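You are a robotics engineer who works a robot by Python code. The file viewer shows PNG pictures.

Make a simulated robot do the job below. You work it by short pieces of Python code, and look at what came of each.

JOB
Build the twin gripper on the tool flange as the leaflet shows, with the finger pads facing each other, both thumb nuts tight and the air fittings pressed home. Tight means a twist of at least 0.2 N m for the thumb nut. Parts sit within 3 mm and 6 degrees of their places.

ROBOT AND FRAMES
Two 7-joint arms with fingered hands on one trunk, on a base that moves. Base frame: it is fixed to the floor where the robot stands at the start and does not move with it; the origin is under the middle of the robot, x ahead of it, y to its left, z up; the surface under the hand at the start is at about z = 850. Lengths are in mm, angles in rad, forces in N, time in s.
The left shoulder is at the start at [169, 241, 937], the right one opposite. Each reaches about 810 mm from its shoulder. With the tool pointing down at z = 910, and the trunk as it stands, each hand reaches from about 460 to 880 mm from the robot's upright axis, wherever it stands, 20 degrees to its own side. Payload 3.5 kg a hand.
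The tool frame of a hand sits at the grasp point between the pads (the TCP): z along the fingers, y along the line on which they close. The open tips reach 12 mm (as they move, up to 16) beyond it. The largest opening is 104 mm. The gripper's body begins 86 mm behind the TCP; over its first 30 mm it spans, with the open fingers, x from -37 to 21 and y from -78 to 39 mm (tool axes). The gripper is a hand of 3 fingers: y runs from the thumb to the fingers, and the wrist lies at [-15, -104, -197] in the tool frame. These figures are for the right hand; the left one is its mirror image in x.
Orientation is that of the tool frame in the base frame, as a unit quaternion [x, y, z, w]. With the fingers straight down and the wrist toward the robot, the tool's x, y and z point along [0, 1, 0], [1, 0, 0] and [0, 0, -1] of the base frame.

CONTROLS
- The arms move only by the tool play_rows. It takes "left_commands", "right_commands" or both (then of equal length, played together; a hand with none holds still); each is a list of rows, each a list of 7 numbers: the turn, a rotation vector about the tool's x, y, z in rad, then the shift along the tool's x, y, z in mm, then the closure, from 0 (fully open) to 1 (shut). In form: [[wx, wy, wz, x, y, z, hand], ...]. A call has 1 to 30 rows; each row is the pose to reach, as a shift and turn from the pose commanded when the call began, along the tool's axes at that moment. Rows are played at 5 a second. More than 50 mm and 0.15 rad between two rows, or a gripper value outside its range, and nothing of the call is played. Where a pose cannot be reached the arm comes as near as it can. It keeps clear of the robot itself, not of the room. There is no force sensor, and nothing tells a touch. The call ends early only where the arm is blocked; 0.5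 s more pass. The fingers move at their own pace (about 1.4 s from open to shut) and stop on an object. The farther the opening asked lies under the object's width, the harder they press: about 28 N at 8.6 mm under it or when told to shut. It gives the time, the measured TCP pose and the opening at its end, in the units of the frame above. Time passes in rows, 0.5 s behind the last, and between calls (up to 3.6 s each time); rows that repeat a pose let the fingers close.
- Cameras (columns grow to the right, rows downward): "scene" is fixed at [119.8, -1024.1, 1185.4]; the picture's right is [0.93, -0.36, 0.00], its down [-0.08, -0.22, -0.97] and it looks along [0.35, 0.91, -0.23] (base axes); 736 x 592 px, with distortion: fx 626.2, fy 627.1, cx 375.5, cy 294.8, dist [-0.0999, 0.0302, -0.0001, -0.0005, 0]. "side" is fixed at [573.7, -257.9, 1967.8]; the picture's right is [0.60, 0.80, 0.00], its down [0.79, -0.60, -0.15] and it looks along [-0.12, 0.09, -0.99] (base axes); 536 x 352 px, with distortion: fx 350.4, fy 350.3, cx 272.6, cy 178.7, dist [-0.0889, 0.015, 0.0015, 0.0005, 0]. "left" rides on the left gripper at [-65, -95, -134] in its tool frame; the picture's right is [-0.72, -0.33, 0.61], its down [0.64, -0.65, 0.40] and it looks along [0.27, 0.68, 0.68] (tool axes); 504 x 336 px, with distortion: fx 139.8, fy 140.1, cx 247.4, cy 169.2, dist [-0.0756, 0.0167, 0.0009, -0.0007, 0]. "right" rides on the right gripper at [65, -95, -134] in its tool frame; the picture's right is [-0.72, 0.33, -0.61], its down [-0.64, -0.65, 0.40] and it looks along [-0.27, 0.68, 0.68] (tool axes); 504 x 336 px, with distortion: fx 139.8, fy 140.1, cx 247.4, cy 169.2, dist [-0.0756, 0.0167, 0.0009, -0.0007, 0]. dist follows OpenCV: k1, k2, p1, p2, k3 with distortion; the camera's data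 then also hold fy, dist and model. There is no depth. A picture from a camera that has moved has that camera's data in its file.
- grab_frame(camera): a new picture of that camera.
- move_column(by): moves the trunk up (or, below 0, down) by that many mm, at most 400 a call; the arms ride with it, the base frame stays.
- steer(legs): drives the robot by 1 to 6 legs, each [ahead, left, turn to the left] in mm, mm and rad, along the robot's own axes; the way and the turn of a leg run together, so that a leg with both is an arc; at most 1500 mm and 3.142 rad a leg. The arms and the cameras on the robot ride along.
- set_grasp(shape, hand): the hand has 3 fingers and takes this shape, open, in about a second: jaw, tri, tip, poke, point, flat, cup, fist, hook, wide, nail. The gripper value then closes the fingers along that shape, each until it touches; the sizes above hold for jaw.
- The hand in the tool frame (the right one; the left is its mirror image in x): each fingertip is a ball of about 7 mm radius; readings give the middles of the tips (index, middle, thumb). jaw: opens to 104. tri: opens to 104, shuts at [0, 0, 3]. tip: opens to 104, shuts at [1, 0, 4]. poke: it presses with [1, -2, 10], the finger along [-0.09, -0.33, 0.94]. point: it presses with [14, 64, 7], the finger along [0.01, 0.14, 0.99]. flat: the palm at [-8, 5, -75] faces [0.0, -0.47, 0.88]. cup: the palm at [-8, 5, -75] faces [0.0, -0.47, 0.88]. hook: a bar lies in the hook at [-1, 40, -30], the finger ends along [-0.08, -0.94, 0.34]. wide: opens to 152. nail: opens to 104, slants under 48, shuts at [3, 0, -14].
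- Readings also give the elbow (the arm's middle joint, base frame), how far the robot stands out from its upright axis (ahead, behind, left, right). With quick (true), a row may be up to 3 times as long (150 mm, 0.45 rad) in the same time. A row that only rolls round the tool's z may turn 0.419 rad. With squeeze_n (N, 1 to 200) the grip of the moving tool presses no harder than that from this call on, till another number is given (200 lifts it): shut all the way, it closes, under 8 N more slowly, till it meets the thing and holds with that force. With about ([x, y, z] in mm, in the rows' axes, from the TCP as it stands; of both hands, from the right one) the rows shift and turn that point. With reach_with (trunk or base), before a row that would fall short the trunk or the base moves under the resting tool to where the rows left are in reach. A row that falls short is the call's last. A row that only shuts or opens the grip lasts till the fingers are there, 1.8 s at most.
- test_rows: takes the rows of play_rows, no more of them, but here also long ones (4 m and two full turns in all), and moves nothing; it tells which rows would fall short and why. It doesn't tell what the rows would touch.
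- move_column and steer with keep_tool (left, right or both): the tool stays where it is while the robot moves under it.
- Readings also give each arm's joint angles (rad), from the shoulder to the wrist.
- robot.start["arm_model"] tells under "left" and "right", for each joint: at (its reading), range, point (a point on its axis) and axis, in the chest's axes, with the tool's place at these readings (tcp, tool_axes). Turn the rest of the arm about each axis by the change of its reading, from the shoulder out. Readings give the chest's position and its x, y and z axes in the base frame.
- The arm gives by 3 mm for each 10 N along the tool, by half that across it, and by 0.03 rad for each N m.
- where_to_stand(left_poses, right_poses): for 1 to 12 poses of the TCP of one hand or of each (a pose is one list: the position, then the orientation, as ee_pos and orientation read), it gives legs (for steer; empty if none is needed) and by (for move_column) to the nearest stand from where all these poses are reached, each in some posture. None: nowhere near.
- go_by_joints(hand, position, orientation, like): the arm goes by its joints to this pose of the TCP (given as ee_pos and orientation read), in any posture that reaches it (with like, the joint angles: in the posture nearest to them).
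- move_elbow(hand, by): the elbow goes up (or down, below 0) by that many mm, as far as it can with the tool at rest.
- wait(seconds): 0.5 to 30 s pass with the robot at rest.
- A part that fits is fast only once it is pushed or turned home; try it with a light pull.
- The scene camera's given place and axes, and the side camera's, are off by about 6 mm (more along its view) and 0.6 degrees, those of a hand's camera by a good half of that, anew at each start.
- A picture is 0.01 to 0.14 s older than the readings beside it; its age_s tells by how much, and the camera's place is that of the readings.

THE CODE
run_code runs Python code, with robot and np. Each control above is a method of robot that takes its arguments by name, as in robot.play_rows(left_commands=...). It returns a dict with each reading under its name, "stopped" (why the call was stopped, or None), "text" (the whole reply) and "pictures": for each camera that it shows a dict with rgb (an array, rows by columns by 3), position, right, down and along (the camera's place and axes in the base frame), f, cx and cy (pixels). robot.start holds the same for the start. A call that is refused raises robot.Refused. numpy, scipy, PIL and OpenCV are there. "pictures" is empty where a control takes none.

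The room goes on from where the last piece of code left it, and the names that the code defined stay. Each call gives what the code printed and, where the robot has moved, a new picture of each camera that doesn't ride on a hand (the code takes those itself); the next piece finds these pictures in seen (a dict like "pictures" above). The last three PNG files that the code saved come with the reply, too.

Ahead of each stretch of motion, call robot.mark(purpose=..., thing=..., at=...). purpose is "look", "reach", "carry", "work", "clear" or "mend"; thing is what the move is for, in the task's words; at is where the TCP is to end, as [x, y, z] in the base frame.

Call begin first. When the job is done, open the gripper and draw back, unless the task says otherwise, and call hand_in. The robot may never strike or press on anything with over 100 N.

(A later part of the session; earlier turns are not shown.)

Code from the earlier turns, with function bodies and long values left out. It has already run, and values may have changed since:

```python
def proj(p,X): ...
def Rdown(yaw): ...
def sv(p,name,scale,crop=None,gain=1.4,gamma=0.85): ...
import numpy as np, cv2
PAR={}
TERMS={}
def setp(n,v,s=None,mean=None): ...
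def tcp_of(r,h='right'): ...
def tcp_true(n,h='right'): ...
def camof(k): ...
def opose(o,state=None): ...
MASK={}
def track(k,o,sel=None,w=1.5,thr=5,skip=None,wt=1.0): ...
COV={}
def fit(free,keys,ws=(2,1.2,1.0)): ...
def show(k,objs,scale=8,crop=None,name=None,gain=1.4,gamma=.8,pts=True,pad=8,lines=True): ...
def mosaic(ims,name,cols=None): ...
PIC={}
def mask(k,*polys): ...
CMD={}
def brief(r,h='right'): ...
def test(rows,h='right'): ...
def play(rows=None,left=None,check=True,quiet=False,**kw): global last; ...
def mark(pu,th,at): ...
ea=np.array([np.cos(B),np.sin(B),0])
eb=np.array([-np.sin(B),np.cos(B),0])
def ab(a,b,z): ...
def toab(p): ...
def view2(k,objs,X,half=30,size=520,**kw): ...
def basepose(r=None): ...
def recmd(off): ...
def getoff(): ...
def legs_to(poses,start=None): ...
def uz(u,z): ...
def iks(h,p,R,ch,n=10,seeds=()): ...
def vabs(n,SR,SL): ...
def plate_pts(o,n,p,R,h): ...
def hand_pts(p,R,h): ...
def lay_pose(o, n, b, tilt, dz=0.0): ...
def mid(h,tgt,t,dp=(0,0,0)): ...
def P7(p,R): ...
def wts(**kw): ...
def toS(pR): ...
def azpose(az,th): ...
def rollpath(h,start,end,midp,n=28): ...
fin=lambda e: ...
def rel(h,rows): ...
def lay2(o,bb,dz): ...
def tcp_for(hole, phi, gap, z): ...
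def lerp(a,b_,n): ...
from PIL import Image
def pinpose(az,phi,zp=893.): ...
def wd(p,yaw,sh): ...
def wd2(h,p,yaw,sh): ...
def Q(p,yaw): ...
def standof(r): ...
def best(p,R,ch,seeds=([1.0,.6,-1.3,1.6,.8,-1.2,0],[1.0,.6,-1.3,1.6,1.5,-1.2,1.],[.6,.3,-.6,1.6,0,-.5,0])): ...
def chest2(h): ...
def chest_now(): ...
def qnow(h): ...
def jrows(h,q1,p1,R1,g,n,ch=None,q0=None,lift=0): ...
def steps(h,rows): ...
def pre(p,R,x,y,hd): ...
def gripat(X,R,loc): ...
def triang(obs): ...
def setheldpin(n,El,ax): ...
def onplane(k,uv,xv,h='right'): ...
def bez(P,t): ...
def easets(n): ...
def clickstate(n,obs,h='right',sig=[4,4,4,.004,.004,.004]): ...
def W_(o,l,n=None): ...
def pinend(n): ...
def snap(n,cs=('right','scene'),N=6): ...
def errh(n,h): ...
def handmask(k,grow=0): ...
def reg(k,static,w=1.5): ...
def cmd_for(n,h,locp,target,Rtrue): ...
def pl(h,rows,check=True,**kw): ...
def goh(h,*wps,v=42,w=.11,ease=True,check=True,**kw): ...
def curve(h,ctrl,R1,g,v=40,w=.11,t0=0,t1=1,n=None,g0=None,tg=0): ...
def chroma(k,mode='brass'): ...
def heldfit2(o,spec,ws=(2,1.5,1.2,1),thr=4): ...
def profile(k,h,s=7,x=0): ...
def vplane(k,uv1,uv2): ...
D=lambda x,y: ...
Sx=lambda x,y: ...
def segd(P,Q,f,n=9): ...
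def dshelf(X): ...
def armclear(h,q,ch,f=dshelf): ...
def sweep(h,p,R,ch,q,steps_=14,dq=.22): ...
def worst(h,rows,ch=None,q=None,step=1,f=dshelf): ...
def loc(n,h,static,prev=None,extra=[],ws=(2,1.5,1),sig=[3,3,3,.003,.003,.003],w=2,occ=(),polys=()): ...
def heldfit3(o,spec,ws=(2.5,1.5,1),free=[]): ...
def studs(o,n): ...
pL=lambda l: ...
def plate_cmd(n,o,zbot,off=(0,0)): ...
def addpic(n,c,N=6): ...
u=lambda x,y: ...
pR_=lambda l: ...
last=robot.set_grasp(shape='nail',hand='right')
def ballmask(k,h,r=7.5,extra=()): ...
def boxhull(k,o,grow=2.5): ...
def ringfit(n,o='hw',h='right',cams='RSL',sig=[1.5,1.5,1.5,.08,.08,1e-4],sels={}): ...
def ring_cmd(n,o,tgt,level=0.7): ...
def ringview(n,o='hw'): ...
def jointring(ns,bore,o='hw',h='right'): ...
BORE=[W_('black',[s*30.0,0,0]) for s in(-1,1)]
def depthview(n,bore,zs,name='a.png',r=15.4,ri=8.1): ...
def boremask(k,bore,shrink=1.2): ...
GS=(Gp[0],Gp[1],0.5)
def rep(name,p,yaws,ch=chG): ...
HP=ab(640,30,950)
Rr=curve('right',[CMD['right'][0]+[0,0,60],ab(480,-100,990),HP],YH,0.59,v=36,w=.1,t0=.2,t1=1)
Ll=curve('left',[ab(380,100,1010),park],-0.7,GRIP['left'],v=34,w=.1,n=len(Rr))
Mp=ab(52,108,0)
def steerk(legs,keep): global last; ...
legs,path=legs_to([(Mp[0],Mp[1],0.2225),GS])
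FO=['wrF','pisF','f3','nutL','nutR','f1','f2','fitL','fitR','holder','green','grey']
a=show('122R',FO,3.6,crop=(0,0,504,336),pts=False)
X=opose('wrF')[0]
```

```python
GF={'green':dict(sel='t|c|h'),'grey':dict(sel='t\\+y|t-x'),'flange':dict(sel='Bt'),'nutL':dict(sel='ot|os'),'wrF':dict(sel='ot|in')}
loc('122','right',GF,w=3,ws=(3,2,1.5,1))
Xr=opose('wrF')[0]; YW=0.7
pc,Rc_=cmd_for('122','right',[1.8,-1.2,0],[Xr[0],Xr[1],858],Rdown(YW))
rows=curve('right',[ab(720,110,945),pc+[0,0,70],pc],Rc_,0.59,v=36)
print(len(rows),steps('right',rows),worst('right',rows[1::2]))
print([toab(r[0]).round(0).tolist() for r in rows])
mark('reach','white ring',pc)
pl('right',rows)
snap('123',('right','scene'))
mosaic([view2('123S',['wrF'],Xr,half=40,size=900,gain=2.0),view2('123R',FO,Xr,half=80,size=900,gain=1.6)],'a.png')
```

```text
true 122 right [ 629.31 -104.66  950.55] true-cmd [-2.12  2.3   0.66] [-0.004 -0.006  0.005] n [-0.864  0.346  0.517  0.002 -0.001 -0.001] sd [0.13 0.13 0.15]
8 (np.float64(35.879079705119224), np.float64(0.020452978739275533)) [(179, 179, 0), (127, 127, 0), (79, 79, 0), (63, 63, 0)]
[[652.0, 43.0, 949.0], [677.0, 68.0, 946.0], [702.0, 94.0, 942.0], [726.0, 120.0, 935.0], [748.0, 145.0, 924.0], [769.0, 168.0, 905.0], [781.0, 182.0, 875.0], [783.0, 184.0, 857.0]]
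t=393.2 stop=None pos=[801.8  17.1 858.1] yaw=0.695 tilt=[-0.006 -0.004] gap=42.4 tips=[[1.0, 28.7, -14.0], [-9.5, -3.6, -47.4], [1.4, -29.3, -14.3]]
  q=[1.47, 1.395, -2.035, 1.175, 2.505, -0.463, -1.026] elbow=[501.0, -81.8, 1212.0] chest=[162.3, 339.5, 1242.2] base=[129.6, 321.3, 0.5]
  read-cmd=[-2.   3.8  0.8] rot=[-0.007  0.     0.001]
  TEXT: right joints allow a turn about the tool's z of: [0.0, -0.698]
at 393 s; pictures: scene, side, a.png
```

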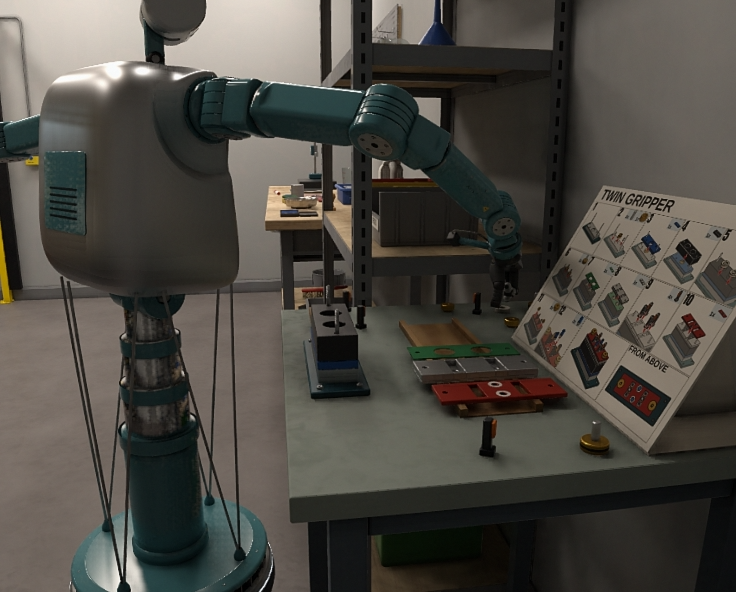

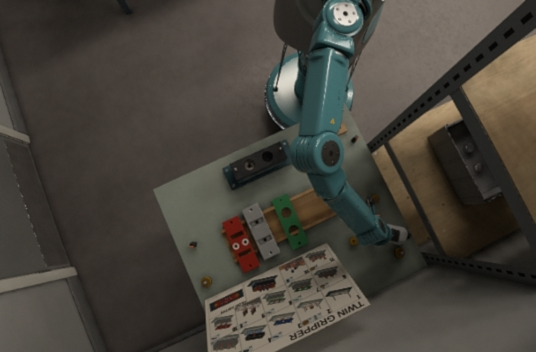

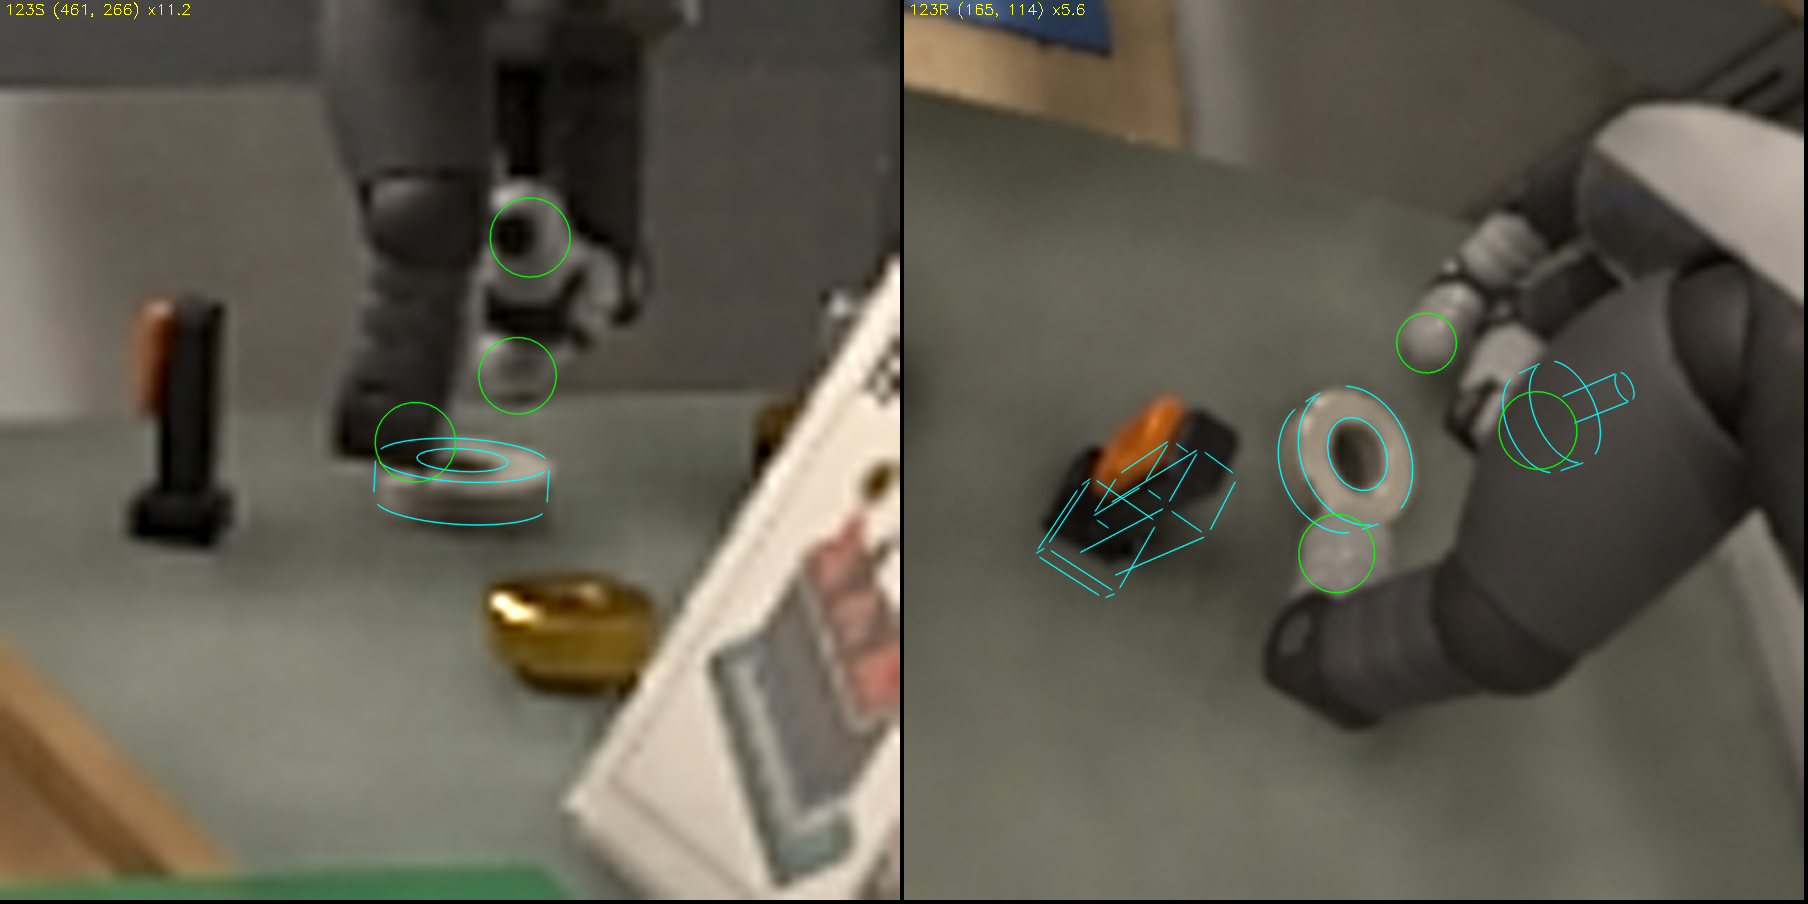

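```python
for k in [k for k in TERMS if k[1] in('wrF','nutL')]: del TERMS[k]
setp('o:wrF',np.r_[PAR['o:wrF'][:2],861.6,0,0,0],[3,3,.6,1e-4,1e-4,1e-4])
setp('o:nutL',PAR['o:nutL'],[3,3,.7,1e-4,1e-4,1e-4])
setp('n:123:right',PAR['n:122:right'],[2,2,2,.003,.003,.003])
MASK.pop('123R',None); mask('123R',*ballmask('123R','right',8.5)[::2])
keys=[]
for k,sel in (('123R','ot|in'),('122R','ot|in'),('122S','ot|in'),('122D','ot|in'),('121D','ot|in')):
    track(k,'wrF',sel=sel,w=2); keys.append((k,'wrF'))
for k,sel in (('123R','ot|os|in'),('122R','ot|os'),('122S','otf|os'),('122D','ot')):
    track(k,'nutL',sel=sel,w=3); keys.append((k,'nutL'))
fit(['o:wrF','o:nutL','n:123:right'],keys,ws=(3,2,1.5,1))
print(PAR['o:wrF'],PAR['o:nutL'],errh('123','right'),COV['n:123:right'])
Xr=opose('wrF')[0]; tp,tR=tcp_true('123'); print('ring in tool',tR.T@(Xr-tp))
mosaic([view2('123S',['wrF'],Xr,half=40,size=900,gain=2.0),show('123R',['wrF','nutL'],4.5,crop=(80,100,280,300))],'a.png')
```

```text
[800.078  15.818 861.884   0.      0.      0.   ] [696.478  57.197 866.777   0.      0.      0.   ] [-3.772  3.107  2.318] [0.346 0.261 0.441 0.003 0.003 0.003]
ring in tool [-0.442 -0.332 -2.228]
at 393 s; pictures: a.png
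```

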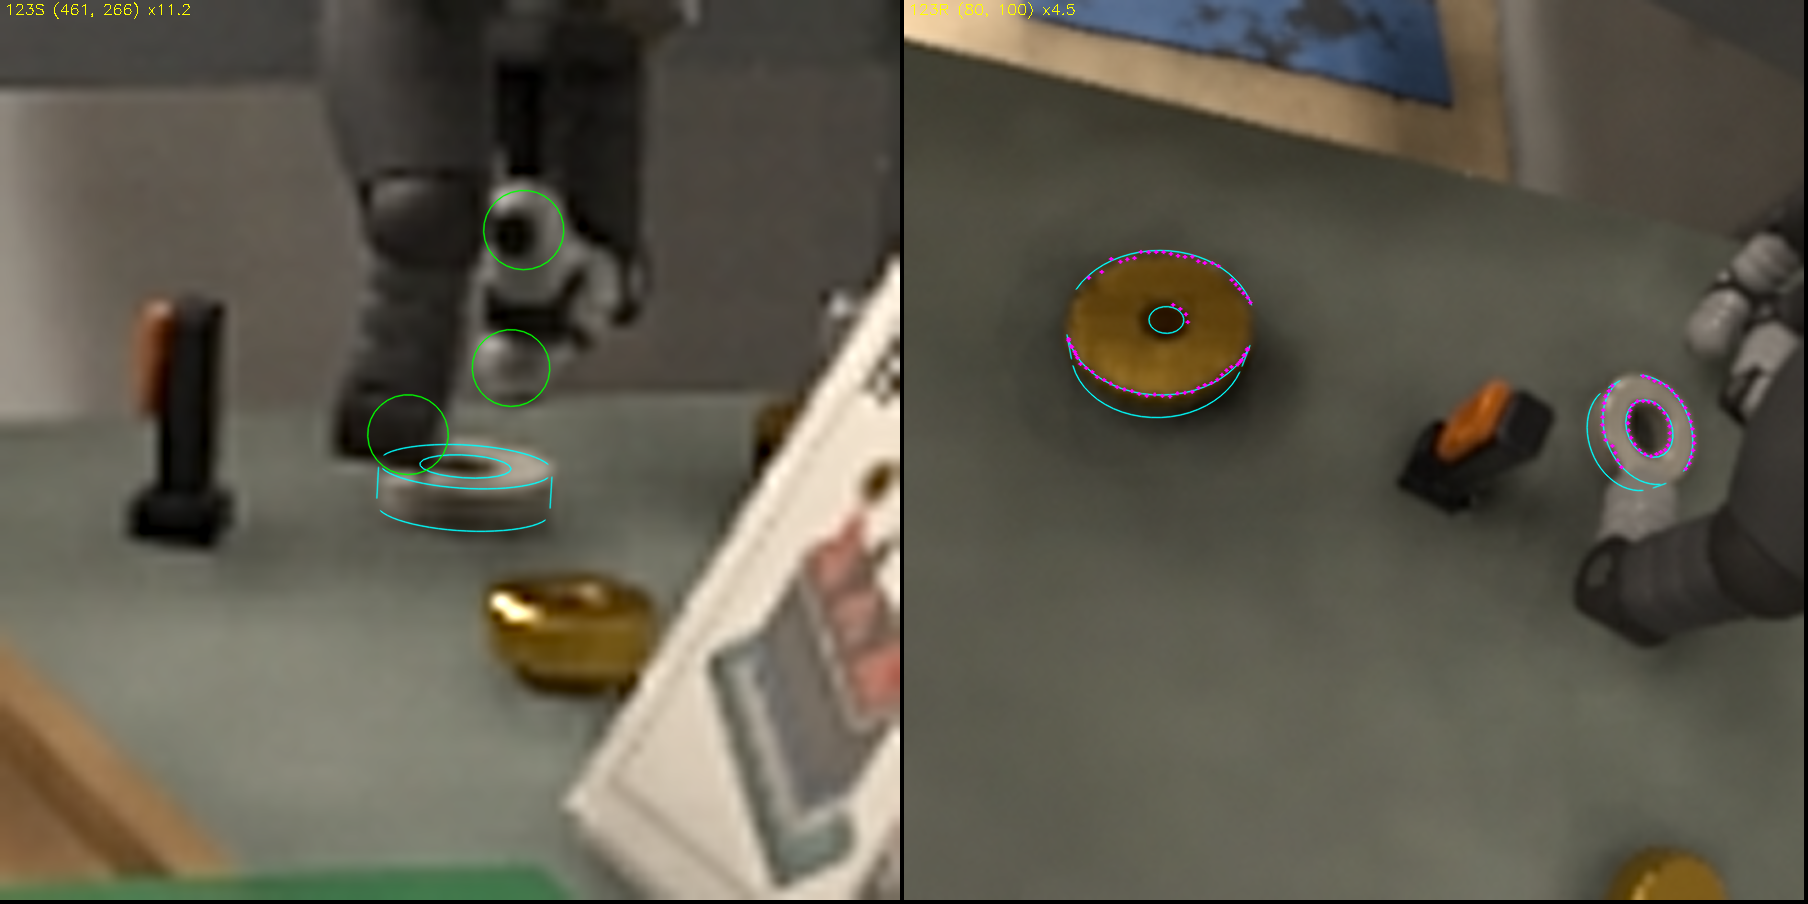

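```python
pc,Rc_=cmd_for('123','right',[2.2,-0.8,-17.8],Xr,Rdown(YW)); p0=CMD['right'][0]
print(pc-p0)
mark('reach','white ring',pc)
rows=[(np.r_[pc[:2],p0[2]+(pc[2]-p0[2])*f],Rc_,.59) for f in (.3,.65,.9,1)]+[(pc,Rc_,1.0)]
pl('right',rows,squeeze_n=5)
print(last['right_finger_gap'])
if 24<last['right_finger_gap']<36:
    mark('carry','white ring',pc+[0,0,28])
    pl('right',[(pc+[0,0,z],Rc_,1.0) for z in (5,12,20,28)],squeeze_n=5)
snap('124'); 
setp('n:124:right',PAR['n:123:right'],[2,2,2,.003,.003,.003])
X=opose('hw','124')[0]
mosaic([view2('124S',['hw'],X,half=40,size=900,gain=2.0,pts=False),view2('124R',['hw'],X,half=45,size=900,gain=1.6,pts=False)],'a.png')
```

```text
[  2.072  -1.72  -15.573]
t=395.6 stop=None pos=[802.4  14.5 842.8] yaw=0.706 tilt=[ 0.002 -0.005] gap=26.1 tips=[[1.6, 19.7, -14.3], [-9.3, -4.7, -49.8], [1.8, -22.0, -15.8]]
  q=[1.269, 1.365, -1.85, 1.117, 2.548, -0.461, -1.105] elbow=[504.1, -78.3, 1199.8] chest=[160.9, 338.7, 1242.6] base=[129.6, 321.2, 0.5]
  read-cmd=[-3.5  3.   1. ] rot=[-0.008 -0.001  0.005]
  TEXT: right joints allow a turn about the tool's z of: [0.175, -0.524]
26.1
t=396.8 stop=None pos=[802.   13.8 870.1] yaw=0.704 tilt=[ 0.002 -0.005] gap=24.5 tips=[[3.0, 19.4, -13.2], [-9.1, -3.6, -56.7], [1.6, -20.6, -15.7]]
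  q=[1.365, 1.424, -1.866, 1.194, 2.386, -0.496, -0.96] elbow=[493.4, -87.9, 1209.8] chest=[160.8, 338.7, 1242.6] base=[129.6, 321.3, 0.5]
  read-cmd=[-3.9  2.3  0.3] rot=[-0.008 -0.001  0.004]
  TEXT: right joints allow a turn about the tool's z of: [0.0, -0.698]
at 397 s; pictures: scene, side, a.png
```

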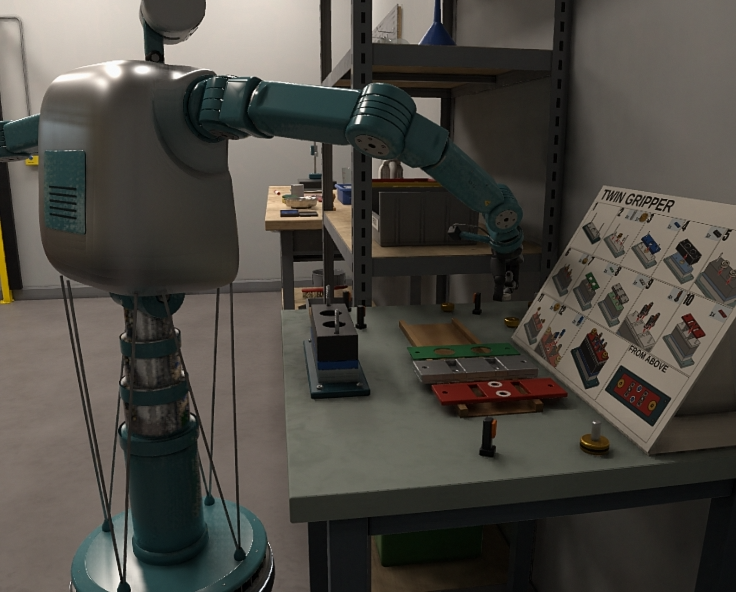

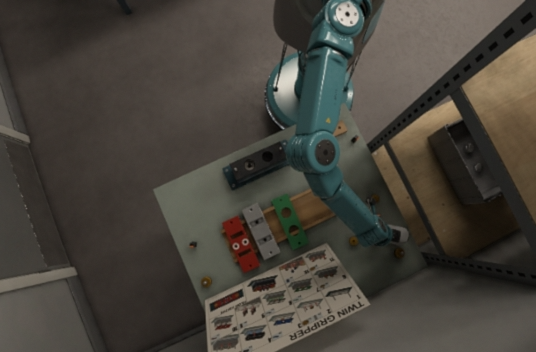

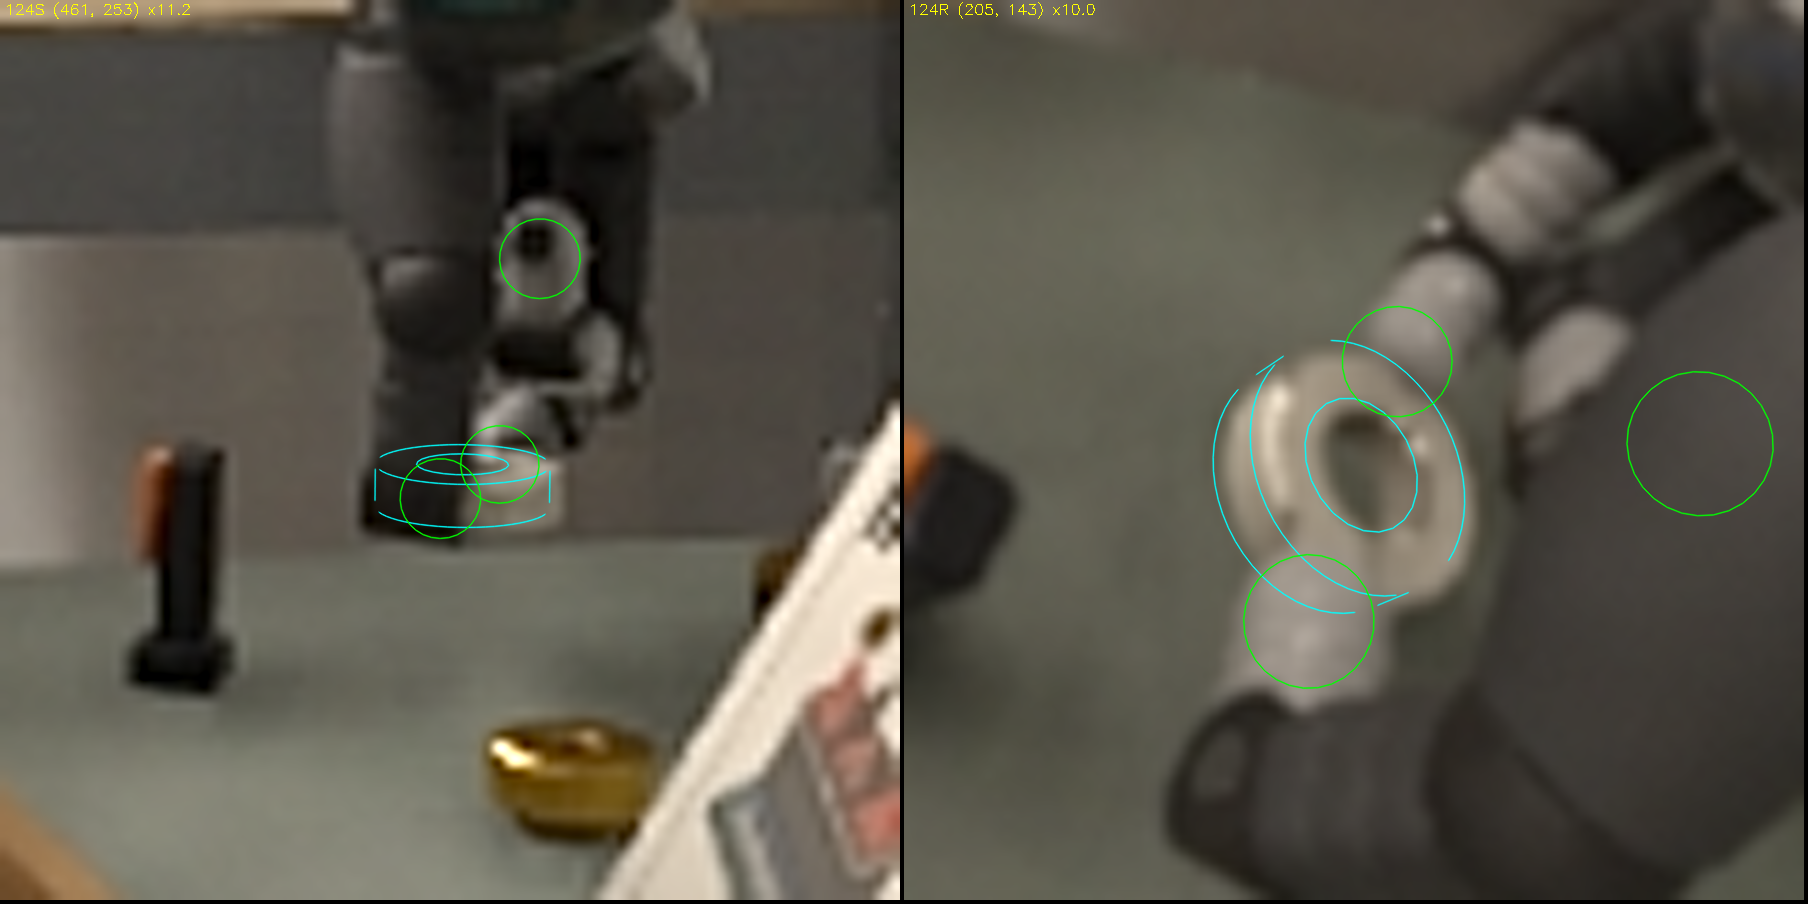

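```python
YP=0.25
pc,Rc_=cmd_for('122','right',[3,-0.8,-9],BORE[1]+[0,0,12],Rdown(YP))
rows=curve('right',[CMD['right'][0]+[0,0,80],ab(640,60,990),ab(450,-40,1000),pc],Rc_,1.0,v=32,w=.09,t0=.15,t1=.85)
print(len(rows),steps('right',rows),test(rows),worst('right',rows[:6:2]))
print([toab(r[0]).round(0).tolist() for r in rows])
mark('carry','white ring',pc)
pl('right',rows,squeeze_n=5)
snap('125',('right','scene','side'))
X=opose('hw','125')[0]
a=show('125R',['black','holder','green','flange'],3,crop=(0,0,330,336),pts=False)
mosaic([view2('125S',['hw','black'],X,half=40,size=900,gain=2.0,pts=False),a[:,:990]],'a.png')
```

```text
17 (np.float64(30.75596048920185), np.float64(0.04072260050878602)) True [(66, 66, 0), (93, 93, 0), (126, 126, 0)]
[[783.0, 181.0, 885.0], [769.0, 170.0, 910.0], [750.0, 155.0, 927.0], [727.0, 138.0, 941.0], [704.0, 121.0, 951.0], [680.0, 104.0, 959.0], [655.0, 87.0, 965.0], [630.0, 70.0, 970.0], [604.0, 53.0, 974.0], [578.0, 36.0, 976.0], [552.0, 20.0, 977.0], [526.0, 4.0, 976.0], [500.0, -12.0, 974.0], [474.0, -27.0, 969.0], [448.0, -41.0, 960.0], [425.0, -54.0, 944.0], [417.0, -59.0, 932.0]]
t=403.1 stop=None pos=[ 393.5 -145.9  932. ] yaw=0.254 tilt=[ 0.002 -0.004] gap=23.8 tips=[[1.7, 18.8, -12.7], [-9.1, -3.6, -56.7], [2.3, -21.5, -14.2]]
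  q=[-0.752, -0.007, 1.635, 2.087, 1.452, -1.538, -0.869] elbow=[109.2, 1.8, 1043.8] chest=[161.7, 339.1, 1243.9] base=[129.6, 321.3, 0.5]
  read-cmd=[-1.3  0.3  0.1] rot=[-0.009 -0.006  0.009]
  TEXT: right joints allow a turn about the tool's z of: [0.524, -2.094]
at 403 s; pictures: scene, side, a.png
```

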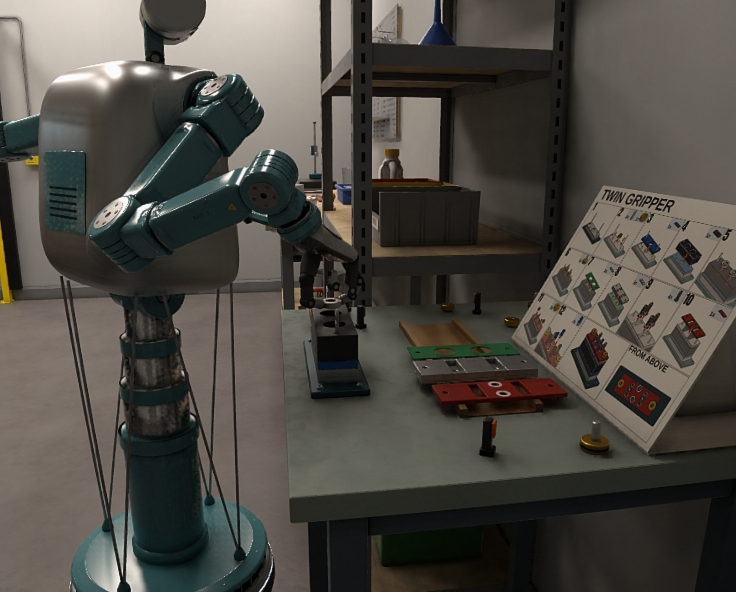

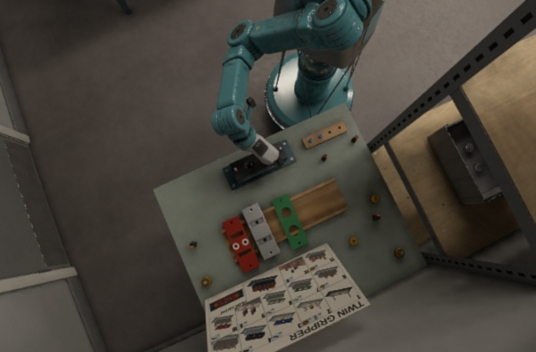

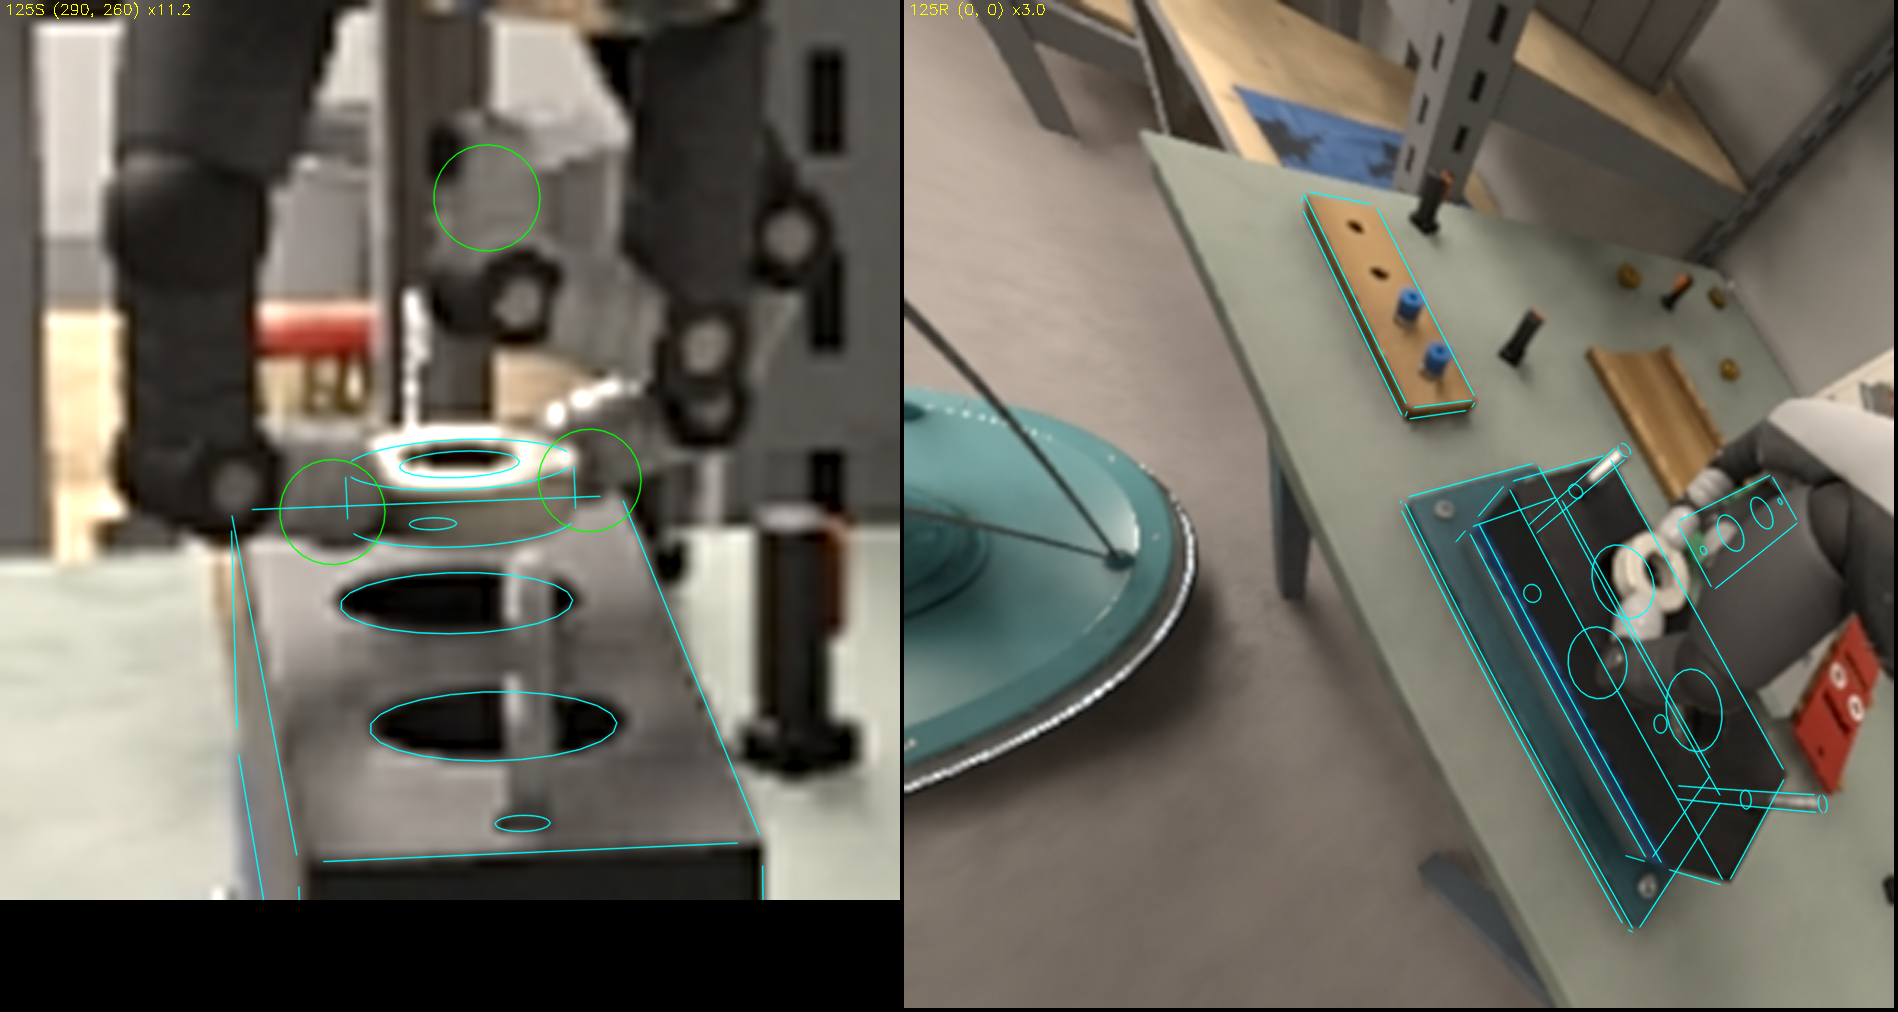

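```python
RBG={'black':dict(sel='t-x|t\\+x|t-y|v'),'flange':dict(sel='Bt|Bb|s.s'),'holder':dict(sel='t'),'red':dict(sel='t-x|t-y')}
PRG=[[(228,200),(262,195),(330,150),(330,215),(290,225),(270,245),(228,240)]]
loc('125','right',RBG,occ=['hw'],polys=PRG,w=2.5,ws=(2.5,2,1.5,1))
bot,Rr=ringfit('125',cams='RS'); print('off',toab(bot)-toab(BORE[1]))
X=opose('hw','125')[0]
a=show('125R',list(RBG),4.2,crop=(120,100,330,320))
mosaic([view2('125S',['hw','black'],X,half=20,size=460,gain=1.6),view2('125R',['hw','black'],X,half=22,size=460,gain=1.3)],'b.png')
Image.fromarray(a).save('a.png')
```

```text
true 125 right [ 391.69 -144.61  932.67] true-cmd [-3.08  1.55  0.81] [-0.01  -0.005  0.005] n [-1.322  1.516  0.811  0.     0.001 -0.003] sd [0.07 0.07 0.09]
[-2.857 -0.605 17.615  0.016  0.017  0.775] [0.101 0.172 0.11  0.011 0.008 0.   ]
bottom [411.7 -55.5 942.5] normal [-0.008 -0.018  1.   ]
off [-0.5 -0.8 13. ]
at 403 s; pictures: b.png, a.png
```

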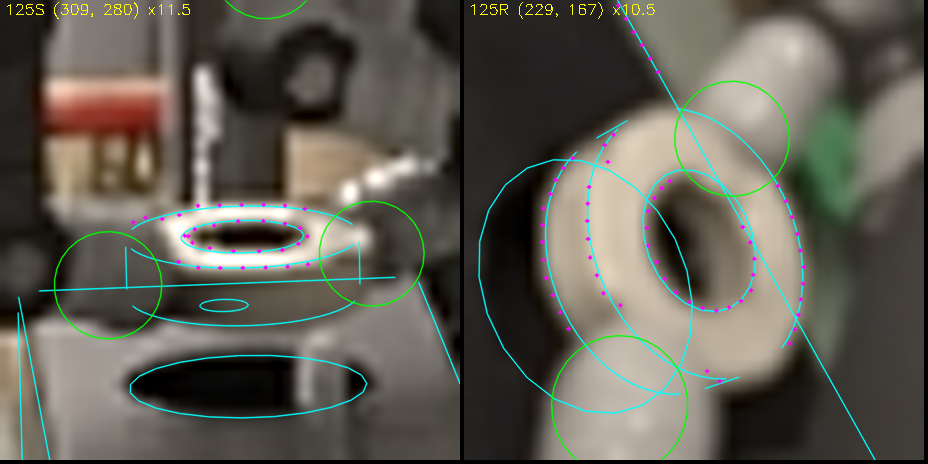

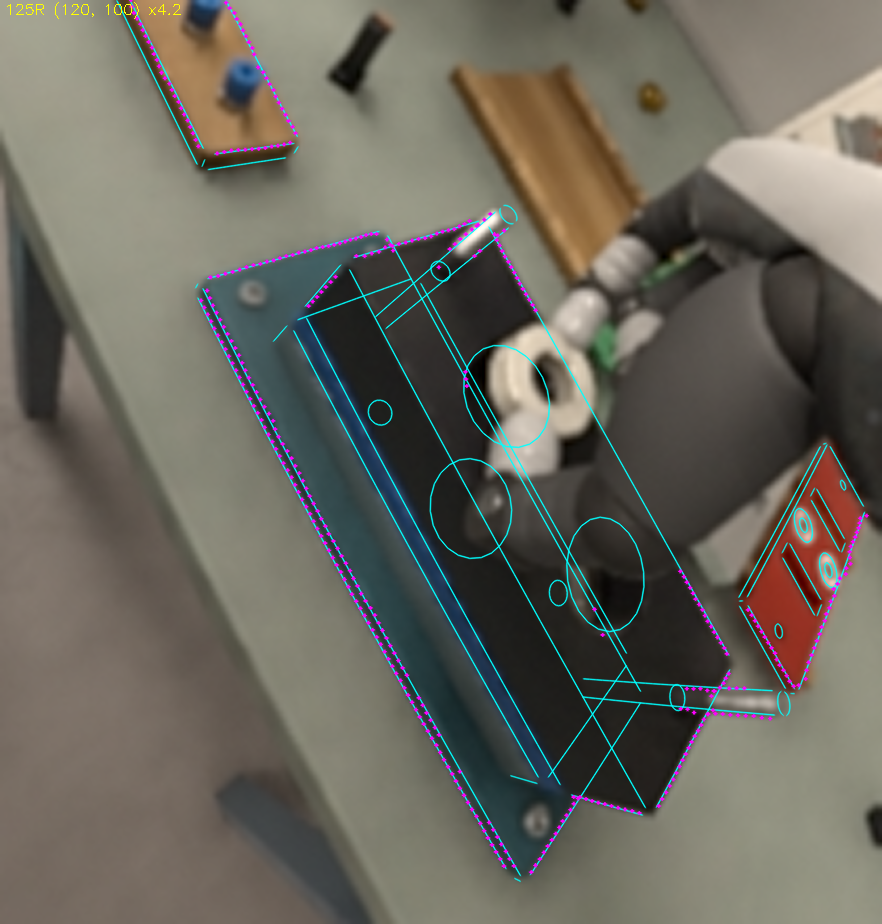

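```python
pc,Rc_=ring_cmd('125','hw',BORE[1]+[0,0,0.8],level=0.5)
p0,R0=CMD['right']; print(toab(pc)-toab(p0))
mark('carry','white ring',pc)
rows=[(np.r_[pc[:2],p0[2]+(pc-p0)[2]*g],Rc_,1.0) for g in (.3,.65,.88,1,1)]
pl('right',rows,squeeze_n=5)
snap('126',('right','scene'))
loc('126','right',RBG,prev='125',occ=['hw'],polys=PRG)
p,R=opose('hw','126'); print('by last fit',toab(p-R[:,2]*7.8)-toab(BORE[1]))
bot,Rr=ringfit('126',cams='RS',sig=[.5,.5,.5,.03,.03,1e-4]); print('off',toab(bot)-toab(BORE[1]))
ringview('126')
```

```text
[  0.5   0.7 -12.2]
t=404.2 stop=None pos=[ 393.8 -145.1  921.9] yaw=0.254 tilt=[-0.004 -0.012] gap=23.8 tips=[[2.6, 19.2, -13.8], [-9.1, -3.6, -56.7], [2.3, -21.5, -14.2]]
  q=[-0.74, -0.016, 1.611, 2.079, 1.422, -1.52, -0.89] elbow=[109.0, 7.7, 1038.1] chest=[161.7, 339.3, 1244.0] base=[129.6, 321.3, 0.5]
  read-cmd=[-1.6  0.5  2.2] rot=[-0.009 -0.006  0.009]
  TEXT: right joints allow a turn about the tool's z of: [0.524, -2.269]
true 126 right [ 392.41 -144.65  921.96] true-cmd [-2.96  0.95  2.23] [-0.011 -0.007  0.005] n [-0.565  0.904 -0.328 -0.002 -0.001 -0.004] sd [0.07 0.07 0.08]
by last fit [ 0.2 -0.5  2.2]
[-2.459 -0.464 17.161  0.025  0.01   0.775] [0.102 0.165 0.116 0.011 0.008 0.   ]
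bottom [412.8 -55.6 931.3] normal [-0.018 -0.006  1.   ]
off [ 0.6 -0.9  1.8]
at 404 s; pictures: scene, side, a.png
```

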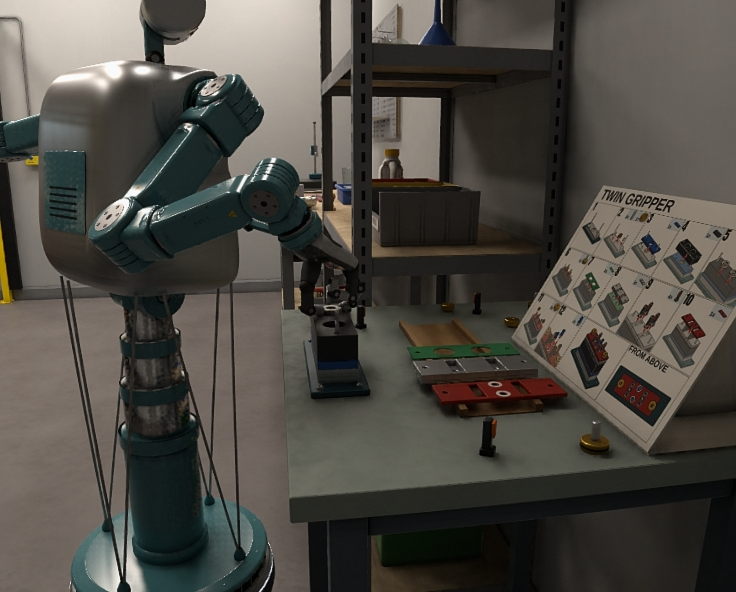

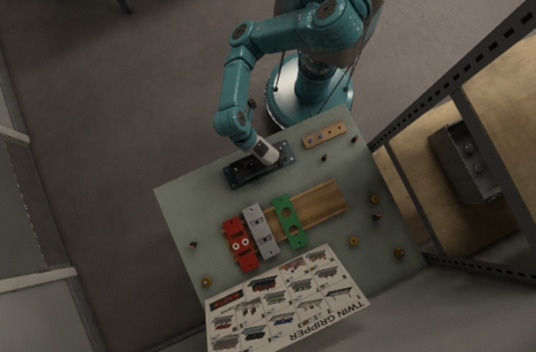

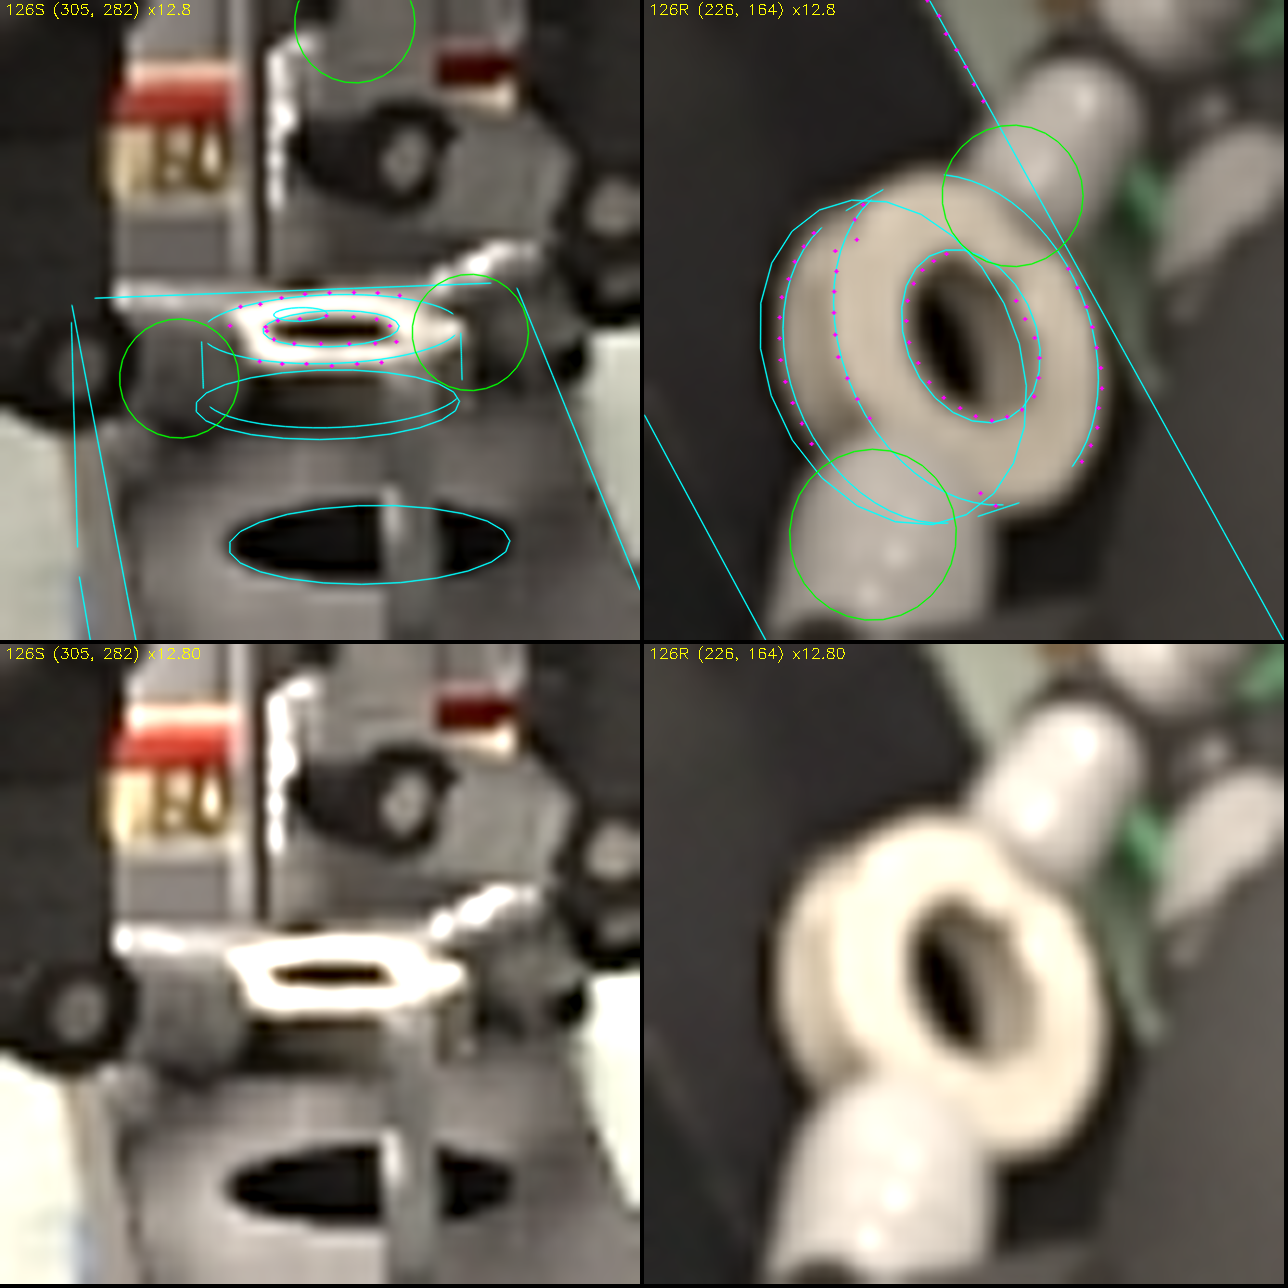

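```python
p0,R0=CMD['right']; pc=p0-0.4*ea+0.7*eb+[0,0,-0.6]
mark('carry','white ring',pc)
pl('right',[(pc,R0,1.0),(pc,R0,1.0),(pc,R0,1.0),(pc,R0,0.6)],squeeze_n=5)
snap('127',('right','scene'))
loc('127','right',RBG,prev='126',polys=PRG)
def depthview(n,bore,zs,name='a.png',r=15.4,ri=8.1,cams=(('R',22),('S',22))):
    ims=[]
    for c,hf in cams:
        k=n+c; cam=camof(k); X=bore; uv=proj(cam,X)[0]; cr=(int(uv[0]-hf),int(uv[1]-hf),int(uv[0]+hf),int(uv[1]+hf)); s=800/(2*hf)
        im=sv(PIC[k],None,s,cr,2.2,.8).copy(); t=np.linspace(0,2*np.pi,60)
        for z,colr in zip(zs,[(0,255,255),(255,0,0),(0,255,0),(255,255,0),(255,0,255)]):
            for rr in ((r,ri) if z else (16,)):
                P=X+np.c_[rr*np.cos(t),rr*np.sin(t),0*t-z]; u_=((proj(cam,P)-cr[:2]+.5)*s).astype(np.int32); cv2.polylines(im,[u_],True,colr,1,cv2.LINE_AA)
        ims.append(im)
    mosaic(ims,name)
depthview('127',BORE[1],[0,17.8])
```

```text
t=406.3 stop=None pos=[ 392.9 -143.5  920.8] yaw=0.254 tilt=[-0.004 -0.015] gap=46.3 tips=[[1.3, 30.2, -14.4], [-9.7, -4.1, -47.9], [0.3, -30.7, -15.9]]
  q=[-0.742, -0.019, 1.611, 2.082, 1.422, -1.518, -0.89] elbow=[110.0, 8.6, 1041.8] chest=[161.7, 339.2, 1243.9] base=[129.6, 321.2, 0.5]
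  read-cmd=[-2.2  1.3  1.7] rot=[-0.012 -0.006  0.009]
  TEXT: right joints allow a turn about the tool's z of: [0.524, -2.269]
true 127 right [ 392.34 -143.98  922.12] true-cmd [-2.79  0.85  2.99] [-0.013 -0.007  0.004] n [-0.847  0.219  1.037 -0.001 -0.001 -0.004] sd [0.07 0.07 0.08]
at 406 s; pictures: scene, side, a.png
```

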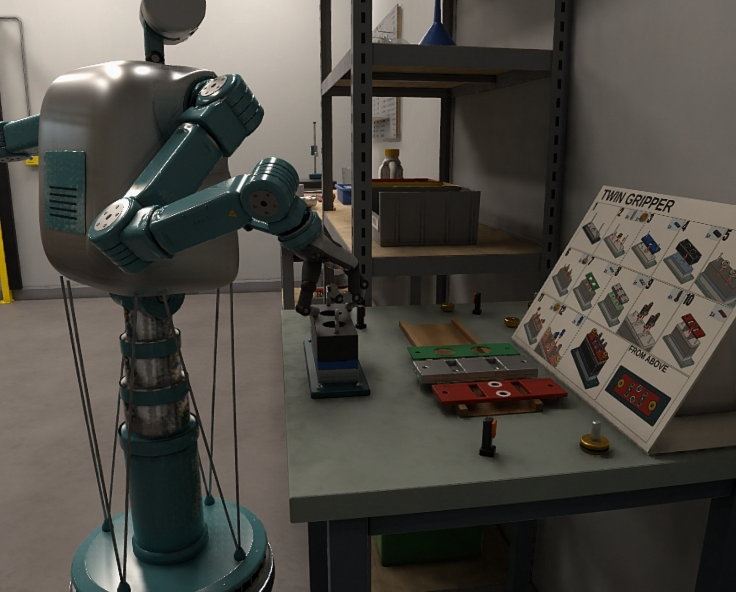

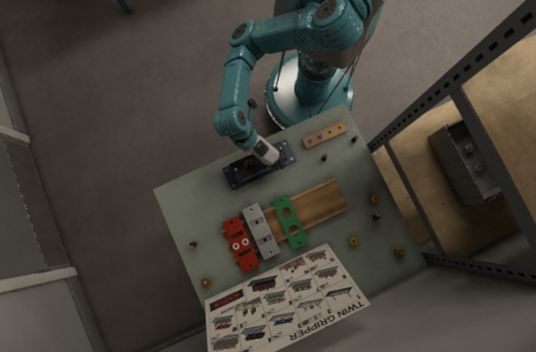

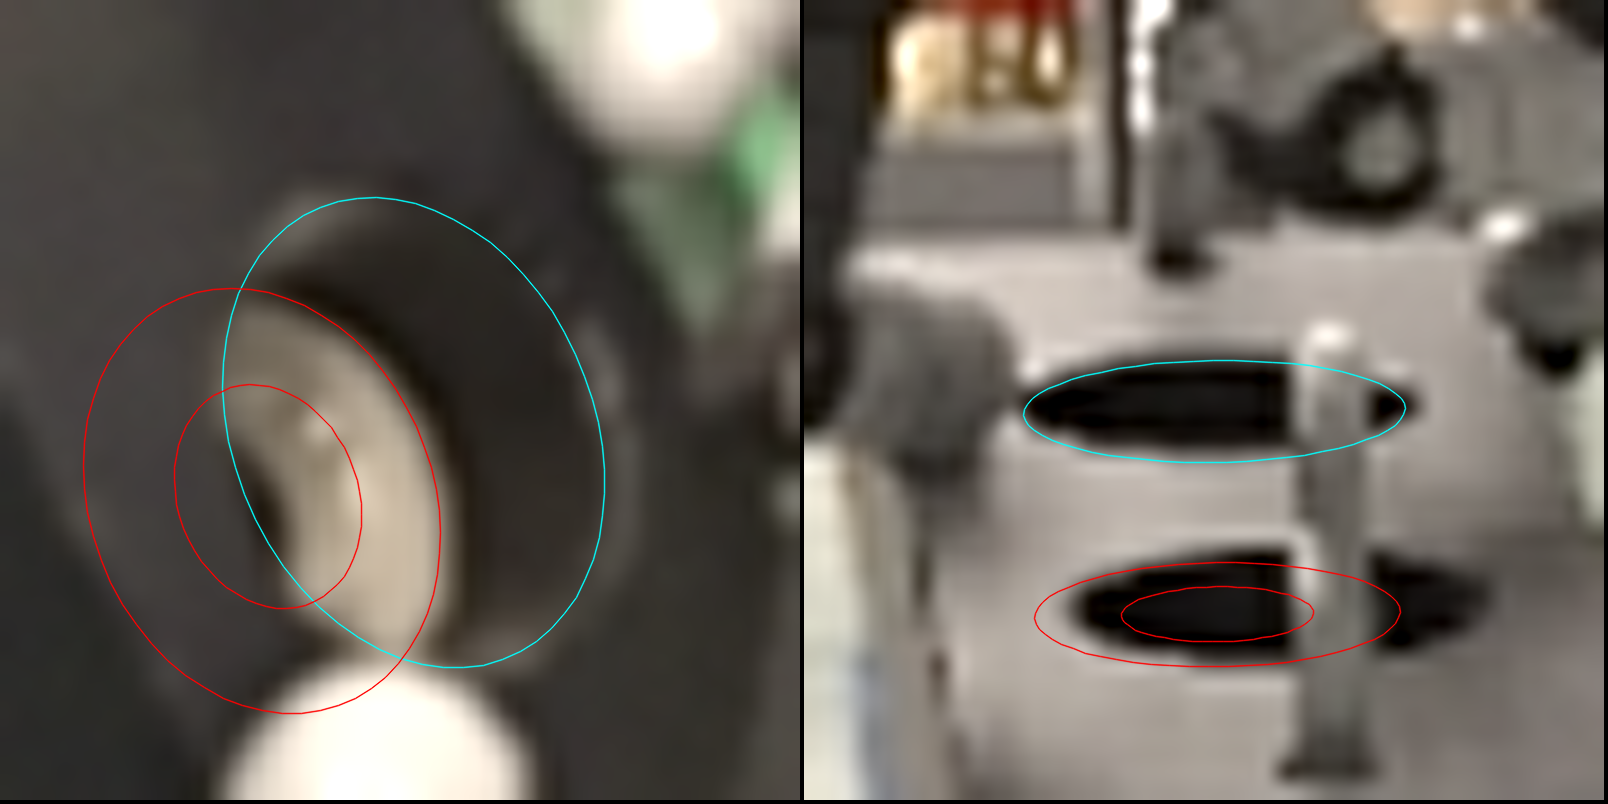

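```python
setp('o:wrF',np.r_[BORE[1]-[0,0,17.8],0,0,0])
X=opose('pisR')[0]
ims=[view2('122S',['pisR'],X-[0,0,15],half=24,size=620,gain=2.2,pts=False),view2('122S',[],X-[0,0,15],half=24,size=620,gain=2.6,lines=False),view2('122D',['pisR'],X-[0,0,15],half=12,size=620,gain=2.0,pts=False)]
X=opose('pisF')[0]
ims+=[view2('122R',['pisF'],X-[0,0,15],half=14,size=620,gain=2.2,pts=False),view2('113L',['pisF'],X-[0,0,15],half=12,size=620,gain=2.2,pts=False),view2('125D',['pisF'],X-[0,0,15],half=12,size=620,gain=2.0,pts=False)]
mosaic(ims,'a.png',3)
```

```text
code84:15: RuntimeWarning: invalid value encountered in cast
  uv=proj(cam,X+r*(np.outer(np.cos(an),e1)+np.outer(np.sin(an),e2))); cv2.polylines(im,[(((uv-crop[:2]+.5)*scale-.5)*16).round().astype(np.int32)],False,col,1,cv2.LINE_AA,4)
at 406 s; pictures: a.png
```

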